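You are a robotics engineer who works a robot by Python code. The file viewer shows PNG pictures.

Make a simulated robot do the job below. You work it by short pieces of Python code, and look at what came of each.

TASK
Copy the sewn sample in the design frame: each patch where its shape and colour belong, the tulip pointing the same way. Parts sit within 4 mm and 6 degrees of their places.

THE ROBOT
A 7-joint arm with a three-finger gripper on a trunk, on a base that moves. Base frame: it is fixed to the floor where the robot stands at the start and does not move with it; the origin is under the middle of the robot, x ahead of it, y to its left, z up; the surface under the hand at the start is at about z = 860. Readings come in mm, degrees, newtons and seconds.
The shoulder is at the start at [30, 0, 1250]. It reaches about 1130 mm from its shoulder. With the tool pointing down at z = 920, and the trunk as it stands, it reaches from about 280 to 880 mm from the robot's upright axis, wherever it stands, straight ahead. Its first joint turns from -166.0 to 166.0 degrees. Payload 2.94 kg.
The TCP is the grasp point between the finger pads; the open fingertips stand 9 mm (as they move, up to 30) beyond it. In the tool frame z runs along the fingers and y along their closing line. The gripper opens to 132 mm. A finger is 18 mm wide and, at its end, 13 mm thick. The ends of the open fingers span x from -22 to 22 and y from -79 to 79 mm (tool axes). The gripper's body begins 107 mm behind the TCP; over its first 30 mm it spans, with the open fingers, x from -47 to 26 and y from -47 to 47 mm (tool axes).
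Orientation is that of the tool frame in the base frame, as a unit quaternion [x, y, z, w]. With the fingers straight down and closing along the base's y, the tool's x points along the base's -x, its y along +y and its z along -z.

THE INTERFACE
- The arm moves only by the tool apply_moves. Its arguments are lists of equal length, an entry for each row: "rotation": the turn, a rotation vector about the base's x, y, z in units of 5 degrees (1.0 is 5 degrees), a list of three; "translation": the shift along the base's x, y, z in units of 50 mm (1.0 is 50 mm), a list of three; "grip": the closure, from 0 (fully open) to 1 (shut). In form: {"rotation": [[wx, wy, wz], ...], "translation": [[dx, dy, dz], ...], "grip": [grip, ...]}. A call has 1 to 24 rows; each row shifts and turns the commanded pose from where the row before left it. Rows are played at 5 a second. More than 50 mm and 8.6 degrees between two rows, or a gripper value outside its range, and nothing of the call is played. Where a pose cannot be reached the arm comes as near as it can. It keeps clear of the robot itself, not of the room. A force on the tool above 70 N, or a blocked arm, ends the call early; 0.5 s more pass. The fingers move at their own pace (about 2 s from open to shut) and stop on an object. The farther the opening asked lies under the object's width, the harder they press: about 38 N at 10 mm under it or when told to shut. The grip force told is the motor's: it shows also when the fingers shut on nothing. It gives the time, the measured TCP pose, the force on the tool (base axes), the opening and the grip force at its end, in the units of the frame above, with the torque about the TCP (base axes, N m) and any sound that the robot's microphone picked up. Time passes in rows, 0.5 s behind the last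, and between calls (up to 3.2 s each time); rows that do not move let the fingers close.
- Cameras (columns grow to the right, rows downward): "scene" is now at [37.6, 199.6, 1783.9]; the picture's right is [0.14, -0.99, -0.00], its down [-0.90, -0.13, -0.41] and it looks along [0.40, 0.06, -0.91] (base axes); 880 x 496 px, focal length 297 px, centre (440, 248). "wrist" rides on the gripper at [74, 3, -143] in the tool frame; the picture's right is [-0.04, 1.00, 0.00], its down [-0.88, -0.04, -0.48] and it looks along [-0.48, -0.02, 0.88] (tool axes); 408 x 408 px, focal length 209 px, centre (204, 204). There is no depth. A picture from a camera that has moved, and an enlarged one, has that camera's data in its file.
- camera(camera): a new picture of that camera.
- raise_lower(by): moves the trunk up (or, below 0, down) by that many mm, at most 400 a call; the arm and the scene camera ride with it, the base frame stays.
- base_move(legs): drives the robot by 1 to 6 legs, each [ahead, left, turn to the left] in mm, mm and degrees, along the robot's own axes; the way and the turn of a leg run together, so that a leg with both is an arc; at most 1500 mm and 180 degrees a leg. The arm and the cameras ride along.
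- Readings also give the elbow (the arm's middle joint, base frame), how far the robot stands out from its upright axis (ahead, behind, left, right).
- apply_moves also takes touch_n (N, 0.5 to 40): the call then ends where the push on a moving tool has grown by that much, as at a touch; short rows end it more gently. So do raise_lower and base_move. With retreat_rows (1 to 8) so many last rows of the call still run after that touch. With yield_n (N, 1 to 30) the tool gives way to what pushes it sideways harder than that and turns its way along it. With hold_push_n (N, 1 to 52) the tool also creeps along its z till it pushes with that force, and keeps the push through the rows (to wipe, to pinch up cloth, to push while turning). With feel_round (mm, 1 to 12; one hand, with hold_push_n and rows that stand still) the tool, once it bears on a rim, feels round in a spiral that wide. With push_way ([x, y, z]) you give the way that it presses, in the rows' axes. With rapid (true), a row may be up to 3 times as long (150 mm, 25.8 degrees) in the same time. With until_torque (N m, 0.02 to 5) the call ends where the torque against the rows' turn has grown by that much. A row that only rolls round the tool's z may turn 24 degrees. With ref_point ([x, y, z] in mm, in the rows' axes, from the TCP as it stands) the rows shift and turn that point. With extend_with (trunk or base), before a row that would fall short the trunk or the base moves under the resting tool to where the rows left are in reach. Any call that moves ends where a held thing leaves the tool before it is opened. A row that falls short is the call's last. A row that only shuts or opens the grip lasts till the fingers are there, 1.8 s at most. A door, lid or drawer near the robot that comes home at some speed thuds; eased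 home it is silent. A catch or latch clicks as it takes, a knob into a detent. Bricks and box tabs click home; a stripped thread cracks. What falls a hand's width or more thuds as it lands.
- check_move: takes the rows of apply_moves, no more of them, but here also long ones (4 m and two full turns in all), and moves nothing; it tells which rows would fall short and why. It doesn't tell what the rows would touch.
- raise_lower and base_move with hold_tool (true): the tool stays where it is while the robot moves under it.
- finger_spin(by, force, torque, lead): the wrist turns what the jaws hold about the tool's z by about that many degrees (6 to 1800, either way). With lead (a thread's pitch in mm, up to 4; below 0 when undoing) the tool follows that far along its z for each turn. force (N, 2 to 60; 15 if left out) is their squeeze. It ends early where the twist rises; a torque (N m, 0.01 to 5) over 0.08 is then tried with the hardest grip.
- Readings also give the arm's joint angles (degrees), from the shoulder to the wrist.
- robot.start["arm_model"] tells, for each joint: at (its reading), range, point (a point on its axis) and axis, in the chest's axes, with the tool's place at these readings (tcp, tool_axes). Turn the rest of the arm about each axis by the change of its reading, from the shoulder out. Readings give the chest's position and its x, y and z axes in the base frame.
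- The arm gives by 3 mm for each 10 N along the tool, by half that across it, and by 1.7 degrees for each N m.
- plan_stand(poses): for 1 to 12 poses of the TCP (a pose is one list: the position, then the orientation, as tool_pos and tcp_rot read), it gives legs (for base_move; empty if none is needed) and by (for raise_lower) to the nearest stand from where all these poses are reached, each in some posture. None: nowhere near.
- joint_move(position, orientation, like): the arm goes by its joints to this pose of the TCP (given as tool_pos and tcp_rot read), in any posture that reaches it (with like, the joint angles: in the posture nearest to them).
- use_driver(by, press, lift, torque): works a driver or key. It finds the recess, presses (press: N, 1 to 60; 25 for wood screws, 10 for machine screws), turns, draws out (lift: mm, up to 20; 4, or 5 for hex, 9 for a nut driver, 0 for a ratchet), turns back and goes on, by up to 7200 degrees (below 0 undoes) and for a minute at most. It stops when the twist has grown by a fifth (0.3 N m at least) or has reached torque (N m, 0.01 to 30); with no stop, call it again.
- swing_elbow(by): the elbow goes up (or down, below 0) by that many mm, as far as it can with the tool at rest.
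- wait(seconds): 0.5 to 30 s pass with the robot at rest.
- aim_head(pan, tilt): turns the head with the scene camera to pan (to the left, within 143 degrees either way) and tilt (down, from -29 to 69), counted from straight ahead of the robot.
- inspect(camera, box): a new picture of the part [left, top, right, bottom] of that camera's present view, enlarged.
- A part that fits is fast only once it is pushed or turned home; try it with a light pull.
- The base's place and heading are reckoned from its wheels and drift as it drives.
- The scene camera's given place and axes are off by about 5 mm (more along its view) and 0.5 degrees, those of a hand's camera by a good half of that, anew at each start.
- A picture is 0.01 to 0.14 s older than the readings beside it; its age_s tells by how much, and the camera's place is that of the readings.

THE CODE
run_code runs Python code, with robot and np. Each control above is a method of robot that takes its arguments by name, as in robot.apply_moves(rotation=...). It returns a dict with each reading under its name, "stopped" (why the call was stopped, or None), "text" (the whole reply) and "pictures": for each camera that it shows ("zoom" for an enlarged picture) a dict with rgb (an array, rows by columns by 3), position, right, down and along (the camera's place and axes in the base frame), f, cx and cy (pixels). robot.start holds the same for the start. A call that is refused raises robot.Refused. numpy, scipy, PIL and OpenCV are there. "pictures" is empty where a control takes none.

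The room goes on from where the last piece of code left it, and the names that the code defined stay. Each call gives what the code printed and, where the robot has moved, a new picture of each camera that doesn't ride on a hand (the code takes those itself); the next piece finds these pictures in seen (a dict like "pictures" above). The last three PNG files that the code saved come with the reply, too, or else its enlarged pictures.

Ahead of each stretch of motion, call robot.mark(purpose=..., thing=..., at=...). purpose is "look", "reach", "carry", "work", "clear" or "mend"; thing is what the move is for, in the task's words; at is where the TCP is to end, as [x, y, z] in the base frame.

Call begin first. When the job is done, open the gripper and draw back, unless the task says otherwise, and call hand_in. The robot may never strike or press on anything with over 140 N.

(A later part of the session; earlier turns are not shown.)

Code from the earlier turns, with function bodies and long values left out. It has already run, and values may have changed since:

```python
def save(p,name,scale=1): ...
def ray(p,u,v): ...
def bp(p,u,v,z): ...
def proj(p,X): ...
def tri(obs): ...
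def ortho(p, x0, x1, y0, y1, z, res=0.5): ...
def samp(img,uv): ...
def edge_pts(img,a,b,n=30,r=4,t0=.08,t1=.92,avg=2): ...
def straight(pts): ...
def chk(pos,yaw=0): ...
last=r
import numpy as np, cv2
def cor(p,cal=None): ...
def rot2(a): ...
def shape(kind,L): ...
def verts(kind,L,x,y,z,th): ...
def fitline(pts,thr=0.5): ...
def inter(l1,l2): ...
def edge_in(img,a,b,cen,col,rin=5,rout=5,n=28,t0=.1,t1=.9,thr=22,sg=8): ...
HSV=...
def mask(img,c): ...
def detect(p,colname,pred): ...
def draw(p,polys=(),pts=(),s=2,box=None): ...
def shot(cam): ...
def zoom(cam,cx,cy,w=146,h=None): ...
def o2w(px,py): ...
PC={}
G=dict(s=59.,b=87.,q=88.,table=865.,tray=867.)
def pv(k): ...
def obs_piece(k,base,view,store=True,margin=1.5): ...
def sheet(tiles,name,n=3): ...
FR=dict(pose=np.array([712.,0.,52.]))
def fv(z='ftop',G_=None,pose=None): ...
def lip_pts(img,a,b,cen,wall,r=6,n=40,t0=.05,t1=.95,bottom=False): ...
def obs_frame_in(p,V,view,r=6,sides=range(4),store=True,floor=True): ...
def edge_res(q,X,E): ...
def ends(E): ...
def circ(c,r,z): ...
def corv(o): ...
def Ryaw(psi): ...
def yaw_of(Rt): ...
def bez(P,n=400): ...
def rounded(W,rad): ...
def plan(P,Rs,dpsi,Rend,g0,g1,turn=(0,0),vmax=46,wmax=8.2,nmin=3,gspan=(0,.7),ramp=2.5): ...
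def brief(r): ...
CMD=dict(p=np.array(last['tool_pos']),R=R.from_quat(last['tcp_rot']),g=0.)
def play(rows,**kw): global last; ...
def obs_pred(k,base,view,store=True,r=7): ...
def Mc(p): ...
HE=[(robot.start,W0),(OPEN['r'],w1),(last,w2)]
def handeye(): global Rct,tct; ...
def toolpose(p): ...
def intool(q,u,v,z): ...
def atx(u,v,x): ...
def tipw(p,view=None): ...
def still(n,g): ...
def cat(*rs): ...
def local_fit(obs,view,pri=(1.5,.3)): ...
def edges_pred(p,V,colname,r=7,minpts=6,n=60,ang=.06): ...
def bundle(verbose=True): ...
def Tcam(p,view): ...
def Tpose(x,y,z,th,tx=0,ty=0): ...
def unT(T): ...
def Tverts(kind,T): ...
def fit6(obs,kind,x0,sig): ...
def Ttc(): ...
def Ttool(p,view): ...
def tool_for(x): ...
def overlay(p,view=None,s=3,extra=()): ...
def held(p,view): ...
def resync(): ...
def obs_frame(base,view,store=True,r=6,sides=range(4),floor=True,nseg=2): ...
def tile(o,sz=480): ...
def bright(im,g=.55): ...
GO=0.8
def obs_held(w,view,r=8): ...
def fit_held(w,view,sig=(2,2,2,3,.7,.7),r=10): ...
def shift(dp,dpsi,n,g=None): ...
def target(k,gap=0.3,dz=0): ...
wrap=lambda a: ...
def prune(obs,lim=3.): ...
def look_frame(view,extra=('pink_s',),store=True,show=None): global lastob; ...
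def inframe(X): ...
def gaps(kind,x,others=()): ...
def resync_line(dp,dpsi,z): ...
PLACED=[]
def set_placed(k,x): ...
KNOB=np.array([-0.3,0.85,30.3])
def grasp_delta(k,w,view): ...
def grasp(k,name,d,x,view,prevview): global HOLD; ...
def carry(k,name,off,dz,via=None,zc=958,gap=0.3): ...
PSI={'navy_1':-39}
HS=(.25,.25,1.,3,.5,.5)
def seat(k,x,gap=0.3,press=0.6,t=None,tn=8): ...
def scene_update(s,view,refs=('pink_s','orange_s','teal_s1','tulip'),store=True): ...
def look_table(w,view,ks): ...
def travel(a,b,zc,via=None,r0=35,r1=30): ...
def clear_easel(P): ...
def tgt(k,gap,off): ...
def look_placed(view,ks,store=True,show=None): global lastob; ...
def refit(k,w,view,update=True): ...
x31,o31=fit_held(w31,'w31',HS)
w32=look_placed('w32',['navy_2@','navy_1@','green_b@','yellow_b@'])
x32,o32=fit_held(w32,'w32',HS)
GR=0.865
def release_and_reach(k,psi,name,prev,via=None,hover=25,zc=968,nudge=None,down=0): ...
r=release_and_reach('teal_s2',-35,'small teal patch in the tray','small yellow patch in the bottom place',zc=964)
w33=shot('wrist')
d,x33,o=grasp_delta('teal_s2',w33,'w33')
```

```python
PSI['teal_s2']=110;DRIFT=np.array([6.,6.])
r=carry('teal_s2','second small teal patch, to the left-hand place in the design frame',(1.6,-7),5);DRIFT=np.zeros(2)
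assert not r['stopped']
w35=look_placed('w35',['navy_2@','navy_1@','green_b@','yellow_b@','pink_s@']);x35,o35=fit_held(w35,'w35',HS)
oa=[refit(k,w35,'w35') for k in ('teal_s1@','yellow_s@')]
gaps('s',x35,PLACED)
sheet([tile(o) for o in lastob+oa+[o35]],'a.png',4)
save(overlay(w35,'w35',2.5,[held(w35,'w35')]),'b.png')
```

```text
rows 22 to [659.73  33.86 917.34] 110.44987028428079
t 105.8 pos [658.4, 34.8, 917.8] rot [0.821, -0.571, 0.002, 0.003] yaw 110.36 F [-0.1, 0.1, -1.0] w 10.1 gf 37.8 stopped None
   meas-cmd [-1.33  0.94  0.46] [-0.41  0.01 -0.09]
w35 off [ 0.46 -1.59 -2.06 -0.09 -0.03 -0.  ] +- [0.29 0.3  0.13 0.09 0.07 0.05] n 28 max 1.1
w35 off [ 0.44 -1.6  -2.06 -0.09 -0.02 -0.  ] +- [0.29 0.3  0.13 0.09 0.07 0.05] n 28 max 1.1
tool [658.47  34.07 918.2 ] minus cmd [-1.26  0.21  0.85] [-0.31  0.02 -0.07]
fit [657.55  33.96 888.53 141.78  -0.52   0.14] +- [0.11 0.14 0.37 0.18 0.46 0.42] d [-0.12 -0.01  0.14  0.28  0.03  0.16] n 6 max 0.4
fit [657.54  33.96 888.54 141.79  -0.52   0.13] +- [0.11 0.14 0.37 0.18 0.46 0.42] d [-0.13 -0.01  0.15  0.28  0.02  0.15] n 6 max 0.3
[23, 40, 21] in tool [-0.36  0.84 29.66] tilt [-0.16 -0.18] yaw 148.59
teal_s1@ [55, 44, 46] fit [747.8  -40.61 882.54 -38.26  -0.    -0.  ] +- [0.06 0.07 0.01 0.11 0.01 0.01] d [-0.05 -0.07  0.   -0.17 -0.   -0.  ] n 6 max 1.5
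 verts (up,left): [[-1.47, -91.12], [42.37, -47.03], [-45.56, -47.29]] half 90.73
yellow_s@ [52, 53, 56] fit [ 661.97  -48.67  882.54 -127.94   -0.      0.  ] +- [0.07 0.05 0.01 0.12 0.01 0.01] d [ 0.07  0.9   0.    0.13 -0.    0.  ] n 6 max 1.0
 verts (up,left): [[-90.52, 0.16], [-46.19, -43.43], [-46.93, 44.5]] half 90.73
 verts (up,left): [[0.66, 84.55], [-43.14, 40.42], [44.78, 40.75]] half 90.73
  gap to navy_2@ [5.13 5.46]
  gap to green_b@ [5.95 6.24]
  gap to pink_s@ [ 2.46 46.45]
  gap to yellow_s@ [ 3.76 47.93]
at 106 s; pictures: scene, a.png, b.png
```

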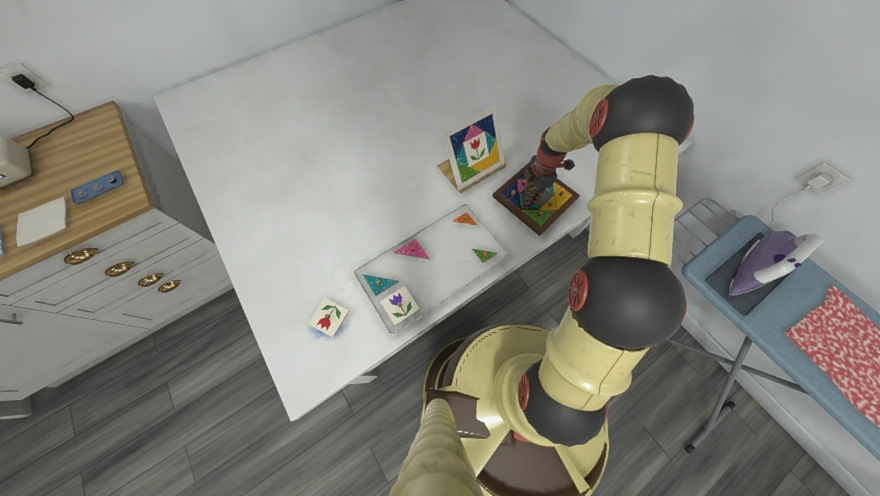

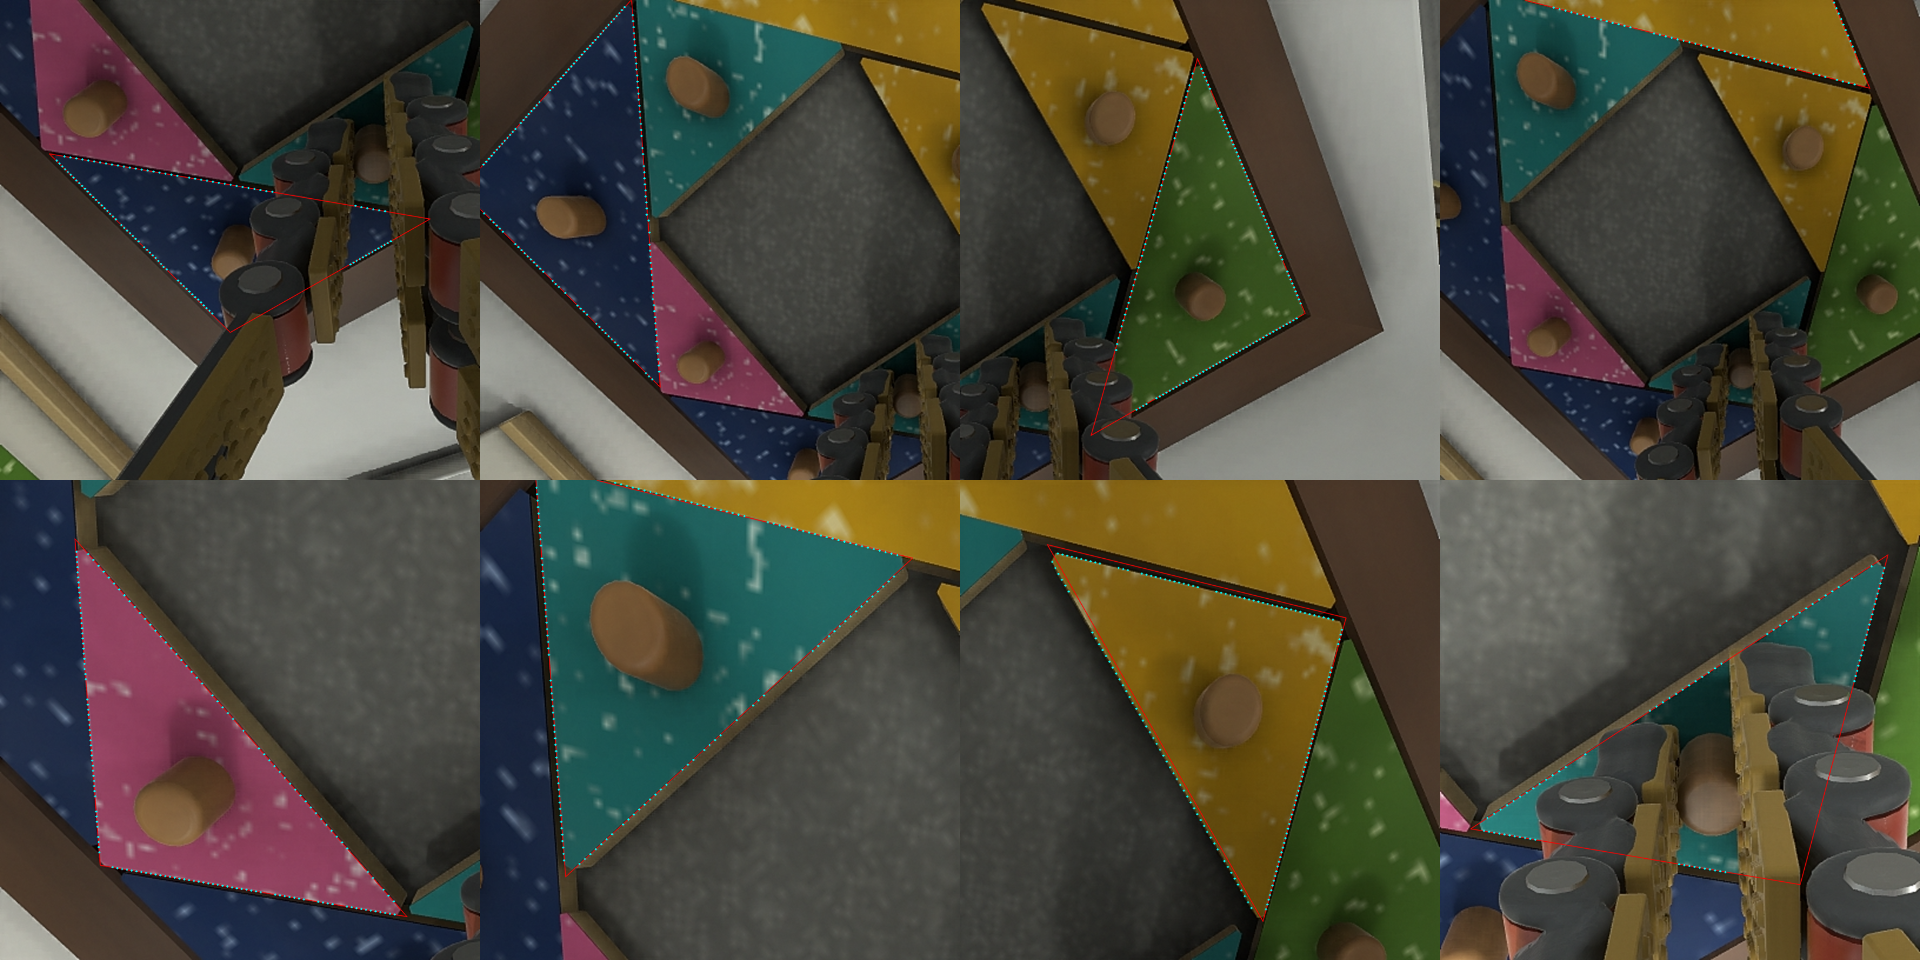

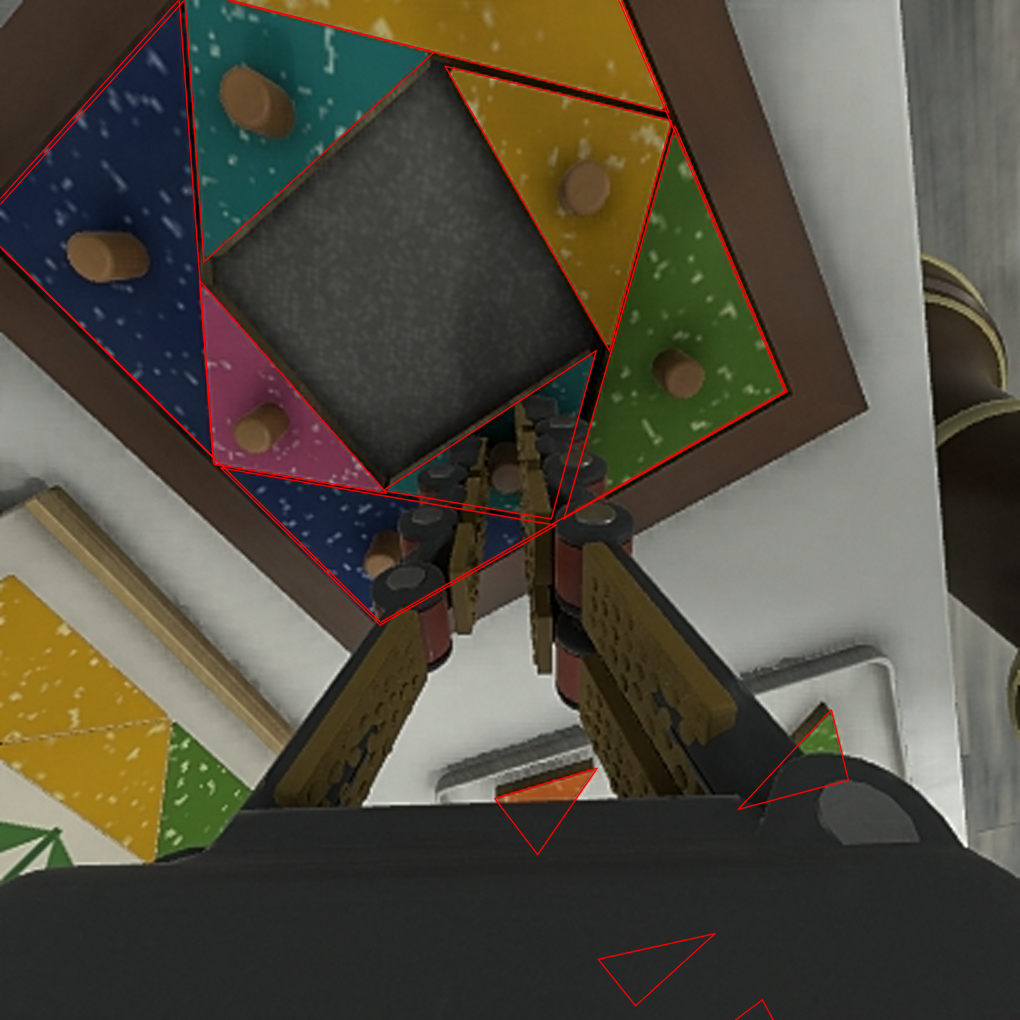

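```python
r=seat('teal_s2',x35,press=0.5,t=tgt('teal_s2',-0.3,(0,0)))
w36=look_placed('w36',['navy_2@','navy_1@','green_b@','yellow_b@','pink_s@','teal_s1@']);x36,o36=fit_held(w36,'w36',HS);gaps('s',x36,PLACED)
save(bright(zoom('wrist',203,180,150)['rgb'],.7),'a.png',2.5)
```

```text
seat [-5.55  3.43 -6.5 ] -0.21509626452709085
t 106.8 pos [652.1, 37.7, 911.6] rot [0.821, -0.571, -0.002, 0.0] yaw 110.36 F [0.8, 0.7, 2.6] w 10.1 gf 37.6 stopped None
   meas-cmd [-2.08  0.42  0.75] [0.13 0.19 0.13]
w36 off [-1.03 -1.57 -0.12 -0.   -0.09 -0.01] +- [0.27 0.25 0.12 0.07 0.07 0.05] n 34 max 1.4
w36 off [-1.15 -1.65 -0.18 -0.03 -0.06 -0.  ] +- [0.26 0.25 0.11 0.07 0.07 0.05] n 34 max 1.3
tool [653.16  36.84 912.72] minus cmd [-1.02 -0.44  1.87] [0.24 0.13 0.13]
fit [652.16  37.   883.09 141.8    0.08   0.36] +- [0.1  0.14 0.36 0.18 0.46 0.42] d [-0.01 -0.01  0.03  0.03  0.06  0.12] n 6 max 0.3
fit [652.16  37.   883.08 141.8    0.08   0.37] +- [0.1  0.14 0.36 0.18 0.46 0.42] d [-0.01 -0.01  0.02  0.03  0.05  0.12] n 6 max 0.3
[23, 43, 20] in tool [-0.36  0.85 29.64] tilt [-0.07 -0.28] yaw 148.56
 verts (up,left): [[-0.31, 90.66], [-44.1, 46.51], [43.83, 46.87]] half 90.73
  gap to navy_2@ [1.49 1.83]
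  gap to green_b@ [0.96 1.56]
  gap to pink_s@ [ 3.4  47.39]
  gap to yellow_s@ [ 2.85 47.01]
at 107 s; pictures: scene, a.png
```

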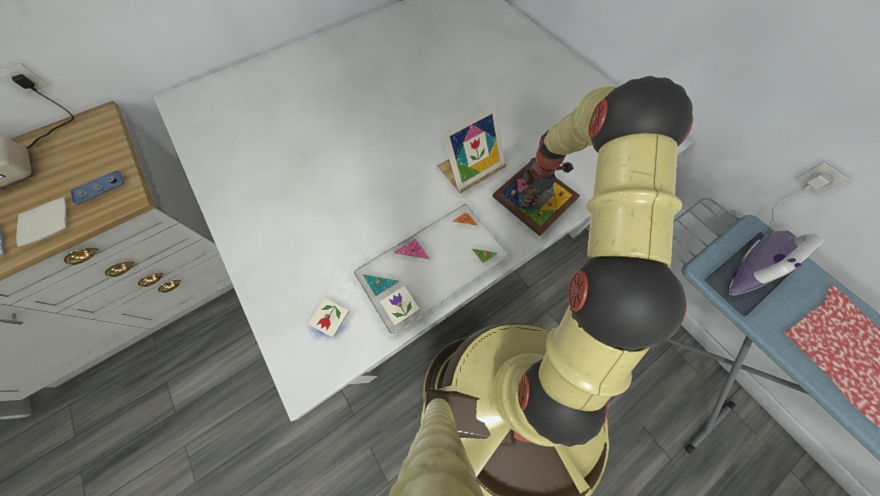

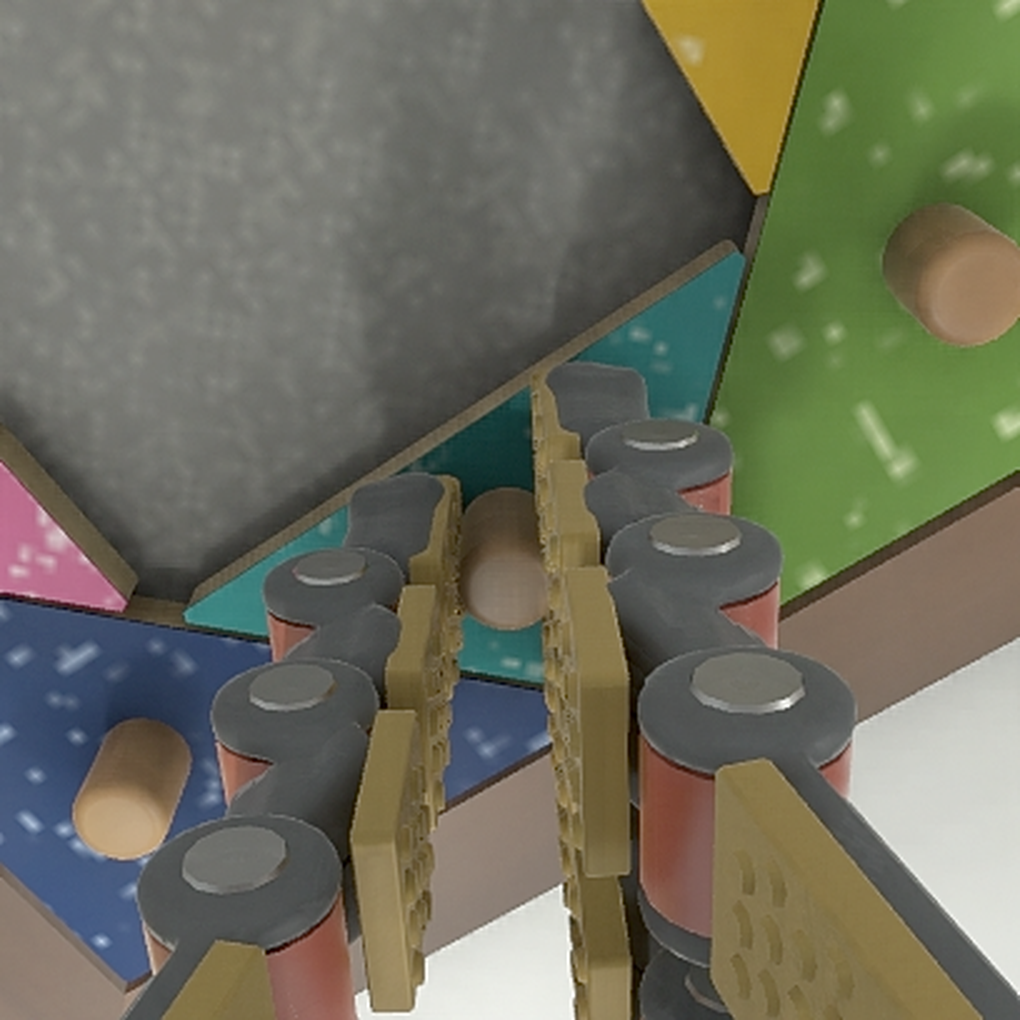

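```python
set_placed('teal_s2',x36);GR=0.84
r=release_and_reach('tulip',112,'red tulip square','small teal patch in the left-hand place')
w37=shot('wrist');s37=shot('scene');HE.append((r,w37))
save(overlay(w37,None,2.5),'a.png')
fs=zoom('scene',536,197);save(fs,'b.png',1.5)
of,op=scene_update(s37,'s37',('orange_s','green_b@','yellow_b@','navy_2@'))
d,x37,o=grasp_delta('tulip',w37,'w37');save(tile(o,816),'c.png')
```

```text
easel 179.0
20 every row is in reach
t 107.7 pos [654.5, 36.7, 911.9] rot [0.821, -0.571, -0.002, 0.0] yaw 110.36 F [0.2, 0.8, -0.3] w 21.3 gf 0.0 stopped None
   meas-cmd [ 0.32 -0.58  0.14] [0.13 0.19 0.13]
t 112.1 pos [171.2, 621.9, 920.9] rot [0.828, -0.561, -0.001, 0.004] yaw 111.76 F [-0.5, 0.9, 1.3] w 26.1 gf 0.1 stopped None
   meas-cmd [-0.49 -0.58 -2.88] [-0.32  0.35 -0.24]
s37 off [-0.01 -0.01 -0.02 -0.   -0.    0.  ] +- [0.28 0.28 0.26 0.02 0.01 0.02] n 24 max 1.1
s37 off [ 0.05 -0.15  0.18 -0.01 -0.01  0.  ] +- [0.28 0.29 0.28 0.02 0.01 0.02] n 32 max 5.9
s37 off [-0.01 -0.01 -0.02 -0.   -0.    0.  ] +- [0.28 0.28 0.26 0.02 0.01 0.02] n 24 max 1.1
navy_2@ [[0.1, 0.0], [0.2, -0.1], [-0.0, -0.0]] fit [690.09  84.91 882.54  96.59   0.     0.  ] +- [0.15 0.09 0.01 0.17 0.01 0.01] d [-0.08 -0.   -0.    0.1   0.    0.  ] n 6 max 0.4
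 verts (up,left): [[90.42, 90.94], [1.87, 90.91], [90.44, 2.39]] half 90.73
navy_1@ [[0.1, -0.0], [-0.1, -0.4], [-0.1, -0.1]] fit [785.59   8.19 882.54   6.56   0.     0.  ] +- [0.12 0.15 0.01 0.18 0.01 0.01] d [ 0.05  0.06 -0.    0.    0.    0.  ] n 6 max 1.3
 verts (up,left): [[89.68, -90.61], [89.69, -2.06], [1.13, -90.6]] half 90.73
green_b@ [[-0.0, -0.1], [-0.1, 0.1], [0.1, 0.0]] fit [ 614.74  -11.13  882.54 -173.51    0.      0.  ] +- [0.1  0.13 0.01 0.16 0.01 0.01] d [-0.01  0.06 -0.   -0.04  0.    0.  ] n 6 max 0.4
 verts (up,left): [[-90.63, 90.3], [-90.76, 1.75], [-2.09, 90.17]] half 90.73
yellow_b@ [[0.3, 0.2], [0.3, 0.2], [0.2, 0.1]] fit [710.17 -86.89 882.54 -83.46  -0.    -0.  ] +- [0.16 0.1  0.01 0.17 0.01 0.01] d [ 0.02  0.01  0.    0.01 -0.   -0.  ] n 6 max 1.1
 verts (up,left): [[-90.73, -90.6], [-2.18, -90.65], [-90.68, -2.06]] half 90.73
pink_s@ [[0.2, 0.1], [0.2, 0.2], [0.2, 0.2]] fit [739.1   47.49 882.54  51.76  -0.    -0.  ] +- [0.15 0.12 0.01 0.24 0.01 0.01] d [ 0.02  0.    0.   -0.   -0.   -0.  ] n 6 max 0.9
 verts (up,left): [[91.37, -0.15], [47.26, 43.67], [47.55, -44.26]] half 90.73
teal_s1@ [[0.4, 0.2], [0.4, 0.2], [-0.3, -0.2]] fit [747.89 -40.36 882.54 -38.15  -0.    -0.  ] +- [0.14 0.14 0.01 0.25 0.01 0.01] d [ 0.09  0.25  0.    0.1  -0.   -0.  ] n 6 max 0.8
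 verts (up,left): [[-1.16, -91.04], [42.59, -46.87], [-45.34, -47.29]] half 90.73
yellow_s@ [[0.1, 0.1], [0.2, 0.2], [-0.2, -0.2]] fit [ 662.13  -48.69  882.54 -127.95   -0.     -0.  ] +- [0.13 0.11 0.01 0.22 0.01 0.01] d [ 0.16 -0.02  0.   -0.   -0.   -0.  ] n 6 max 0.3
 verts (up,left): [[-90.44, 0.03], [-46.11, -43.56], [-46.84, 44.36]] half 90.73
teal_s2@ [[-0.6, -0.6], [0.4, 0.2], [-0.1, -0.2]] fit [652.51  36.97 882.54 141.86   0.     0.  ] +- [0.12 0.12 0.01 0.22 0.01 0.01] d [ 0.34 -0.03  0.    0.05  0.    0.  ] n 6 max 0.5
 verts (up,left): [[-0.15, 90.37], [-43.89, 46.19], [44.03, 46.62]] half 90.73
fit [171.69 621.82 868.76 161.93   0.01   0.02] +- [0.07 0.08 0.21 0.1  0.14 0.14] d [ 0.01 -0.66  0.58 -0.05  0.01  0.02] n 8 max 0.2
delta [  2.     0.51 -23.54] tool-cmd [-0.9  -1.01 -0.88]
at 112 s; pictures: scene, a.png, b.png, c.png
```

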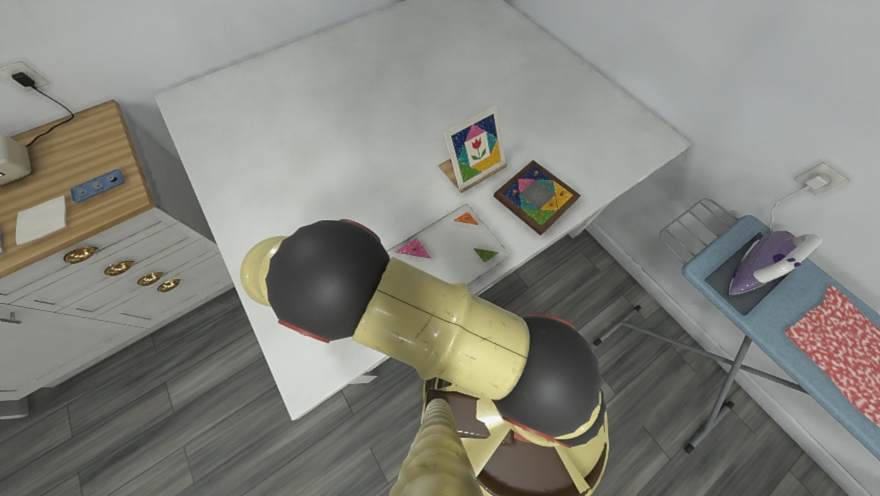

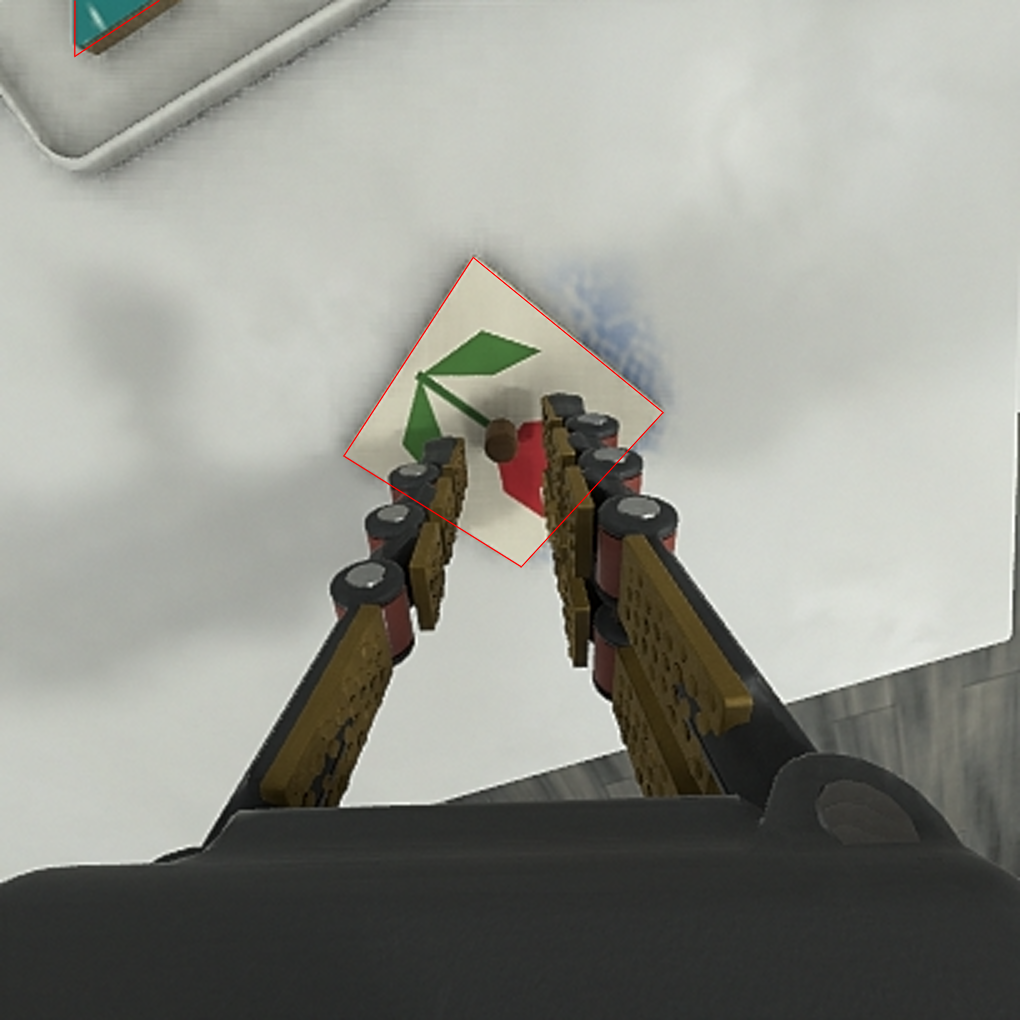

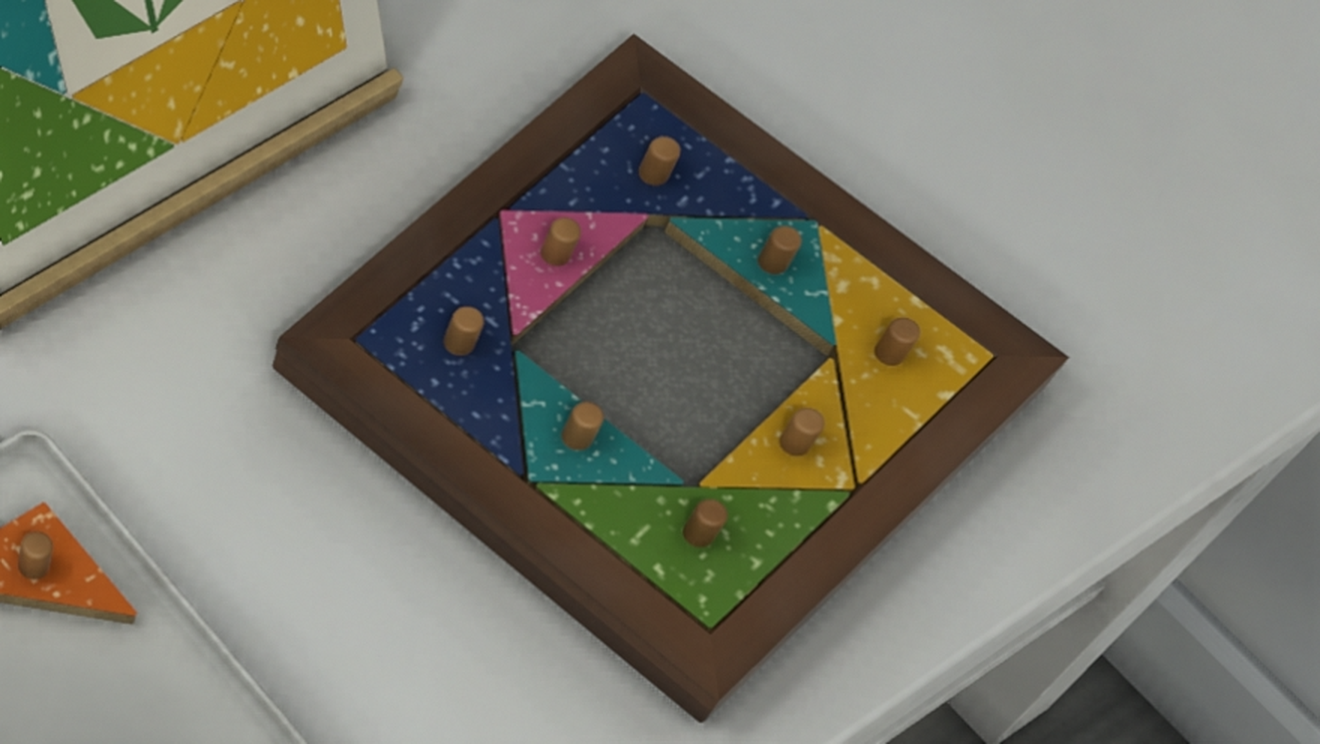

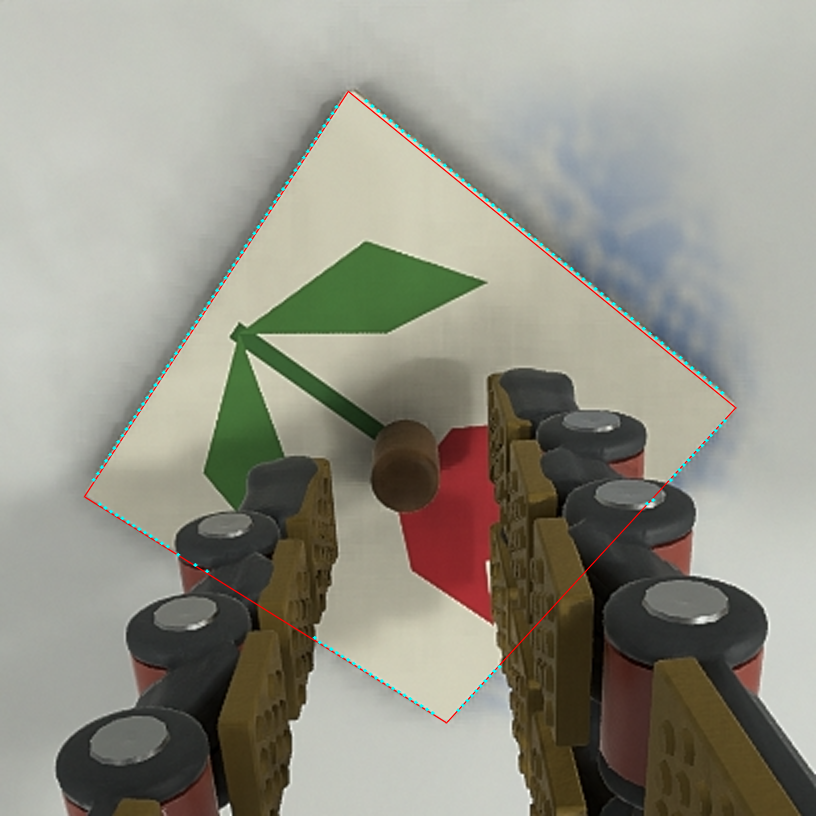

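```python
PC['teal_s2@']['pose']=op[7]['x'][[0,1,3]]
w38,x38=grasp('tulip','red tulip square',d+[-.4,-.2,0.2],x37,'w38','w37')
```

```text
t 114.9 pos [171.6, 622.5, 900.2] rot [0.828, -0.561, -0.002, 0.004] yaw 111.76 F [0.0, -0.2, 0.1] w 10.2 gf 37.5 stopped None
   meas-cmd [-1.69 -0.29 -0.24] [-0.25  0.45 -0.24]
fit [172.03 624.29 868.23 163.82  -0.09   0.15] +- [0.07 0.08 0.2  0.12 0.26 0.24] d [ 0.09  0.12 -1.58  1.9  -0.1   0.13] n 8 max 0.3
fit [172.03 624.28 868.23 163.83  -0.08   0.17] +- [0.07 0.07 0.2  0.12 0.26 0.24] d [ 0.09  0.12 -1.58  1.91 -0.08  0.15] n 8 max 0.3
[60, 60, 31, 30] in tool [-0.37  0.72 32.18] tilt [-0.03  0.2 ] yaw 127.90
at 115 s; pictures: scene, a.png
```

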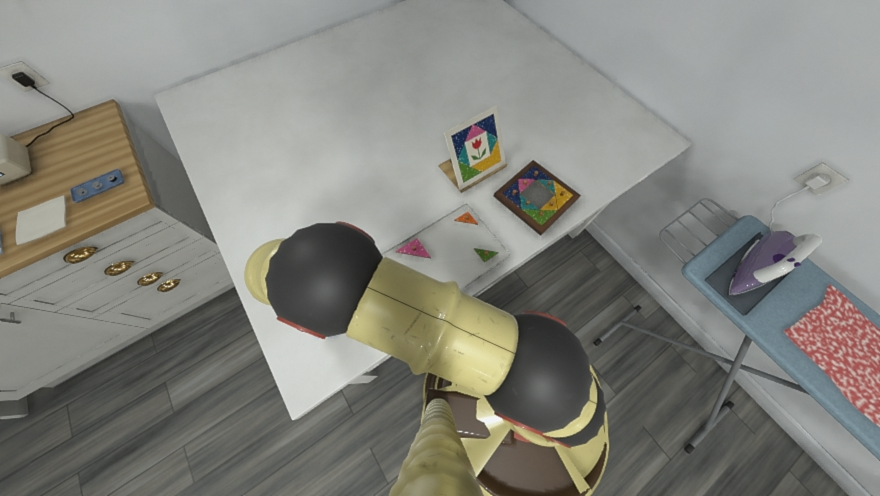

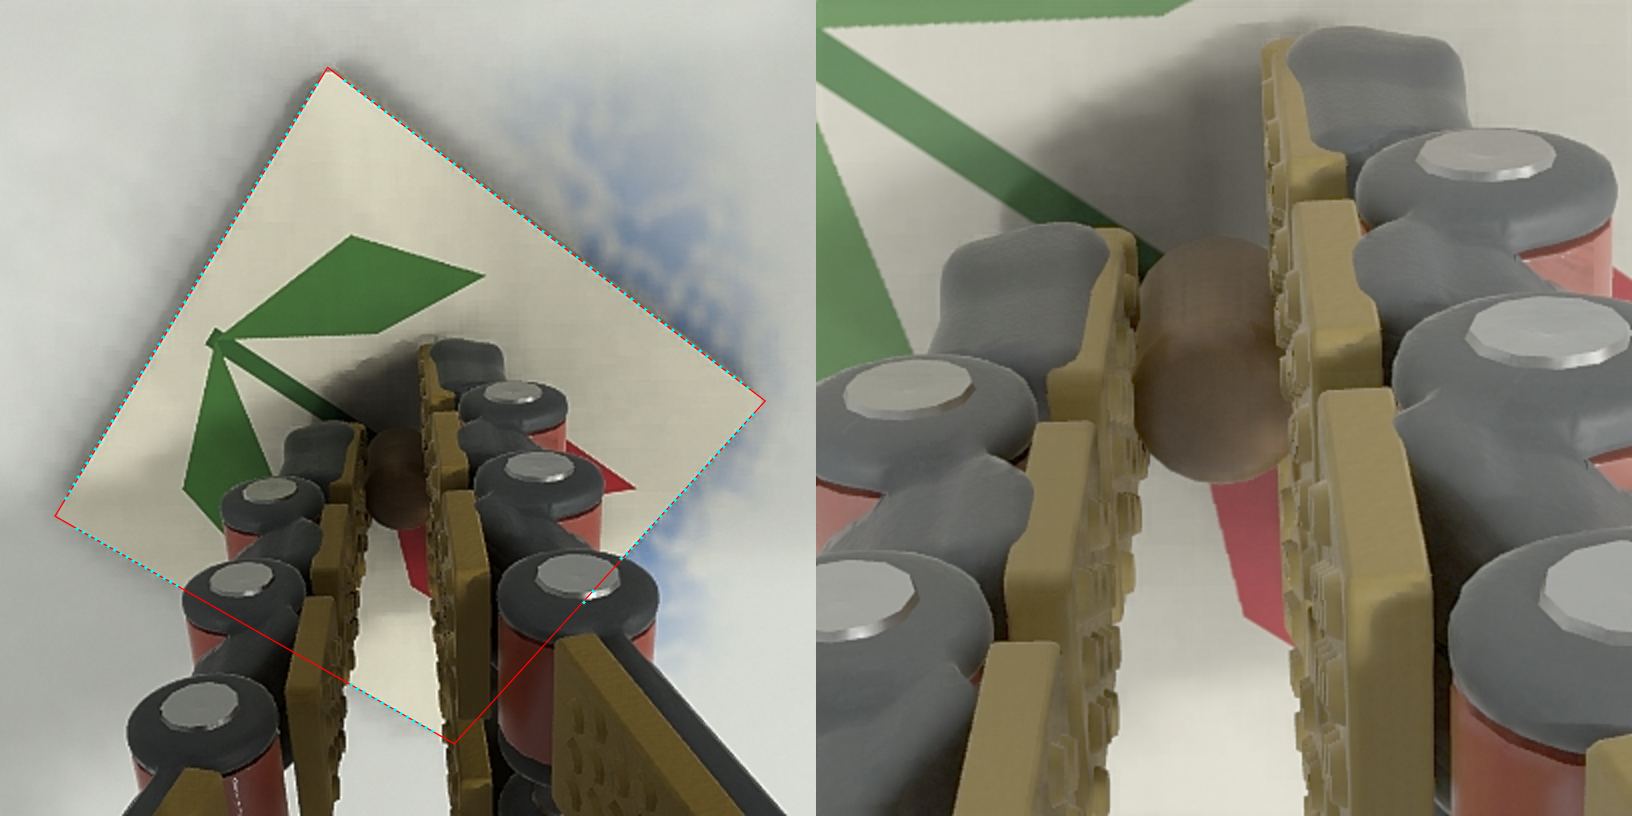

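```python
PSI['tulip']=0
r=carry('tulip','red tulip square, to the centre of the design frame',(2.2,-0.8),10,zc=970)
assert not r['stopped']
w39=look_placed('w39',PLACED,show='a.png');x39,o39=fit_held(w39,'w39',HS)
SM=['pink_s@','teal_s1@','yellow_s@','teal_s2@']
gaps('q',x39,SM)
save(overlay(w39,'w39',2.5,[held(w39,'w39')]),'b.png')
```

```text
rows 24 to [701.95  -0.46 924.72] -0.527348366221247
t 120.8 pos [700.1, -0.1, 925.2] rot [0.004, 1.0, 0.0, 0.0] yaw -0.46 F [0.1, 0.3, -1.0] w 10.2 gf 37.3 stopped None
   meas-cmd [-1.85  0.36  0.48] [ 0.   -0.    0.07]
w39 off [-0.11  0.69 -0.33  0.05 -0.01  0.05] +- [0.22 0.24 0.06 0.06 0.05 0.03] n 44 max 3.0
w39 off [-0.11  0.73 -0.33  0.07 -0.01  0.05] +- [0.22 0.24 0.06 0.06 0.05 0.03] n 44 max 2.9
w39 off [-0.22  0.53 -0.37  0.02  0.02  0.04] +- [0.22 0.24 0.06 0.06 0.05 0.03] n 42 max 1.2
tool [700.54  -0.29 926.03] minus cmd [-1.41  0.17  1.31] [-0.05  0.04 -0.04]
Traceback (most recent call last):
  File "code60", line 5, in <module>
    w39=look_placed('w39',PLACED,show='a.png');x39,o39=fit_held(w39,'w39',HS)
                                                       ~~~~~~~~^^^^^^^^^^^^^^
  File "code26", line 11, in fit_held
    o=obs_held(w,view,rr);x=fit6([o],kind,x0,sig);HOLD['T']=np.linalg.inv(Tcam(w,view))@Tpose(*x)
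                            ~~~~^^^^^^^^^^^^^^^^^
  File "code19", line 72, in fit6
    print('fit',s.x,'+-',np.sqrt(np.diag(np.linalg.inv(s.jac.T@s.jac))),'d',s.x-x0,'n',len(s.fun)-6,'max',np.abs(s.fun[:-6]).max().round(1));return s.x
                                                                                                          ~~~~~~~~~~~~~~~~~~~~~~^^
ValueError: zero-size array to reduction operation maximum which has no identity
at 121 s; pictures: scene, a.png
```

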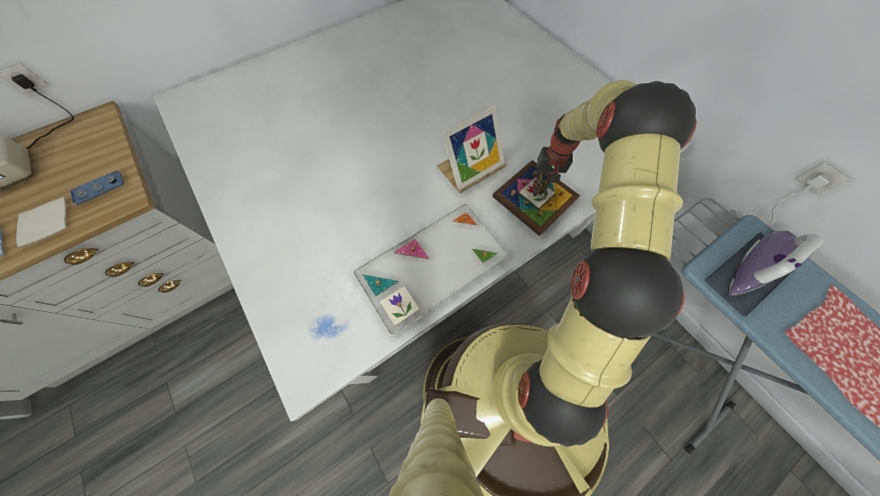

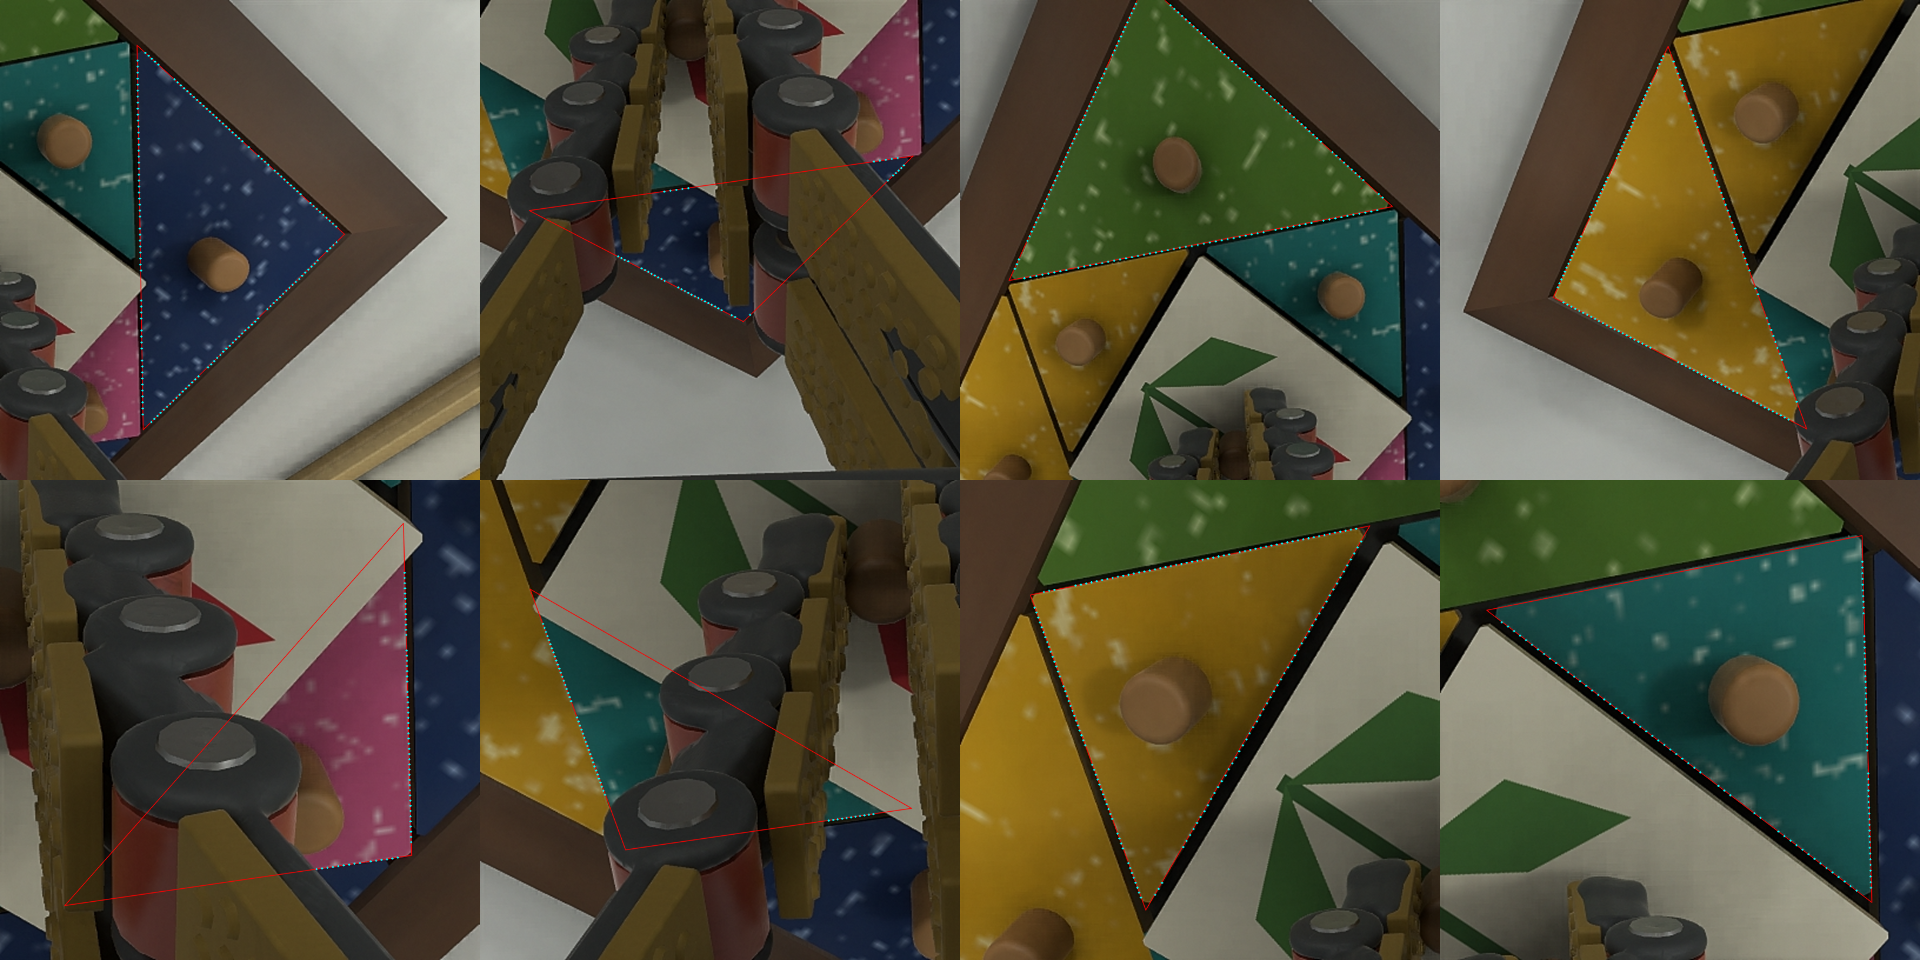

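```python
HSV['cream']=((15,45),10,85)
x39,o39=fit_held(w39,'w39',HS)
SM=['pink_s@','teal_s1@','yellow_s@','teal_s2@']
gaps('q',x39,SM);print(inframe(x39[:3]))
save(tile(o39,816),'a.png')
```

```text
fit [700.75   0.43 894.05  51.5   -0.18  -0.02] +- [0.08 0.07 0.21 0.12 0.21 0.32] d [-0.15  0.04  0.21 -0.03  0.06 -0.09] n 8 max 0.6
fit [700.77   0.43 894.05  51.49  -0.17  -0.02] +- [0.08 0.07 0.21 0.12 0.21 0.32] d [-0.13  0.03  0.21 -0.03  0.07 -0.09] n 8 max 0.6
[40, 60, 33, 30] in tool [-0.24  0.75 31.98] tilt [0.06 0.12] yaw 127.94
 verts (up,left): [[46.08, 45.14], [-43.23, 45.26], [-43.35, -44.06], [45.96, -44.18]] half 90.73
  gap to pink_s@ [1.16 1.57]
  gap to teal_s1@ [2.85 3.23]
  gap to yellow_s@ [2.84 3.7 ]
  gap to teal_s2@ [0.93 1.5 ]
[1.36 0.54]
at 121 s; pictures: a.png
```

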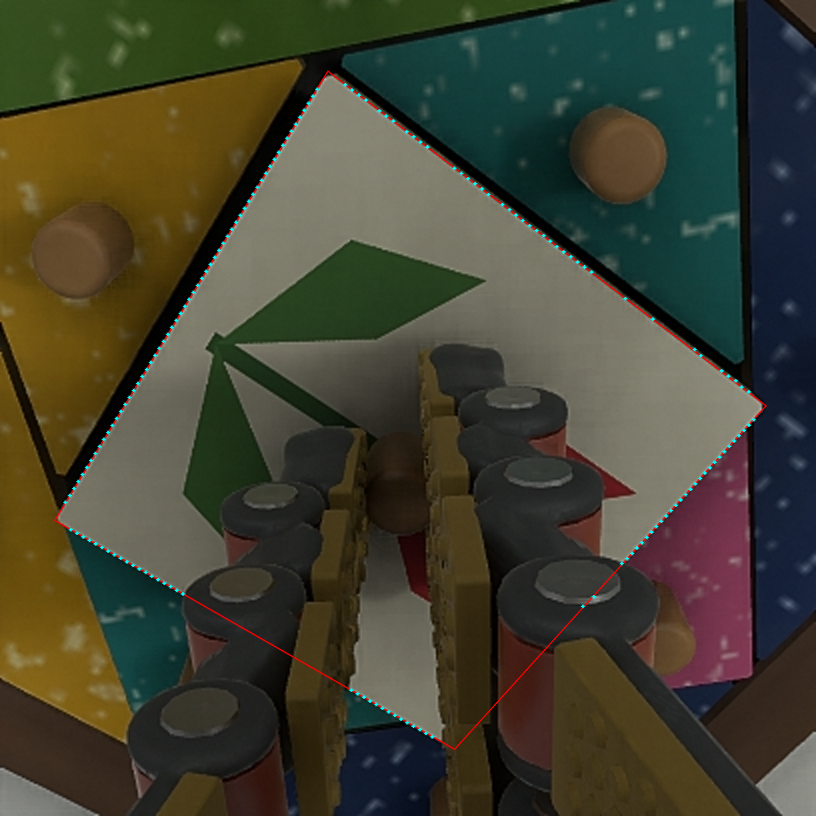

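```python
t=tgt('tulip',0,(0.2,-0.2));dp=t[:3]-x39[:3];dpsi=wrap(t[3]+0.2-x39[3]);print(dp,dpsi)
rows=cat(shift([dp[0],dp[1],-4],dpsi,2),shift([0,0,dp[2]+4-0.4],0,3))
r=play(rows,touch_n=6);CMD['psi']+=dpsi
if r['stopped']:resync()
w40=look_placed('w40',['navy_2@','navy_1@','green_b@','yellow_b@','yellow_s@','teal_s2@']);x40,o40=fit_held(w40,'w40',HS)
gaps('q',x40,PLACED);print(inframe(x40[:3]))
save(bright(zoom('wrist',203,165,190)['rgb'],.7),'a.png',2.5)
```

```text
[ -0.14  -1.37 -11.51] 0.2781523153875014
t 122.1 pos [702.2, -0.6, 913.7] rot [0.004, 1.0, 0.0, -0.001] yaw -0.46 F [1.1, 0.0, 2.5] w 10.2 gf 38.1 stopped None
   meas-cmd [0.39 1.23 0.89] [ 0.    0.11 -0.21]
w40 off [-0.72  0.73 -0.16  0.21 -0.03  0.06] +- [0.21 0.23 0.06 0.06 0.06 0.04] n 36 max 2.9
w40 off [-0.73  0.75 -0.16  0.22 -0.02  0.06] +- [0.21 0.23 0.06 0.06 0.06 0.04] n 36 max 2.8
w40 off [-0.82  0.55 -0.2   0.17  0.    0.05] +- [0.21 0.23 0.06 0.06 0.06 0.04] n 34 max 1.3
tool [701.11  -2.03 914.59] minus cmd [-0.7  -0.2   1.78] [-0.02  0.04 -0.33]
fit [701.36  -1.32 882.62  51.47   0.03   0.06] +- [0.07 0.07 0.2  0.12 0.21 0.32] d [ 0.03 -0.02  0.01 -0.01  0.17  0.08] n 8 max 0.2
fit [701.36  -1.32 882.62  51.48   0.03   0.05] +- [0.07 0.07 0.2  0.12 0.21 0.32] d [ 0.03 -0.02  0.01 -0.01  0.17  0.06] n 8 max 0.2
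[60, 60, 33, 29] in tool [-0.27  0.73 31.96] tilt [-0.   -0.05] yaw 127.94
 verts (up,left): [[45.1, 43.57], [-44.22, 43.72], [-44.37, -45.6], [44.95, -45.75]] half 90.73
  gap to navy_2@ [ 2.92 66.06]
  gap to navy_1@ [ 0.68 63.74]
  gap to green_b@ [ 3.15 66.25]
  gap to yellow_b@ [ 2.  65.1]
  gap to pink_s@ [2.14 2.59]
  gap to teal_s1@ [1.28 1.69]
  gap to yellow_s@ [1.83 2.72]
  gap to teal_s2@ [2.47 3.06]
[ 0.37 -1.02]
at 122 s; pictures: scene, a.png
```

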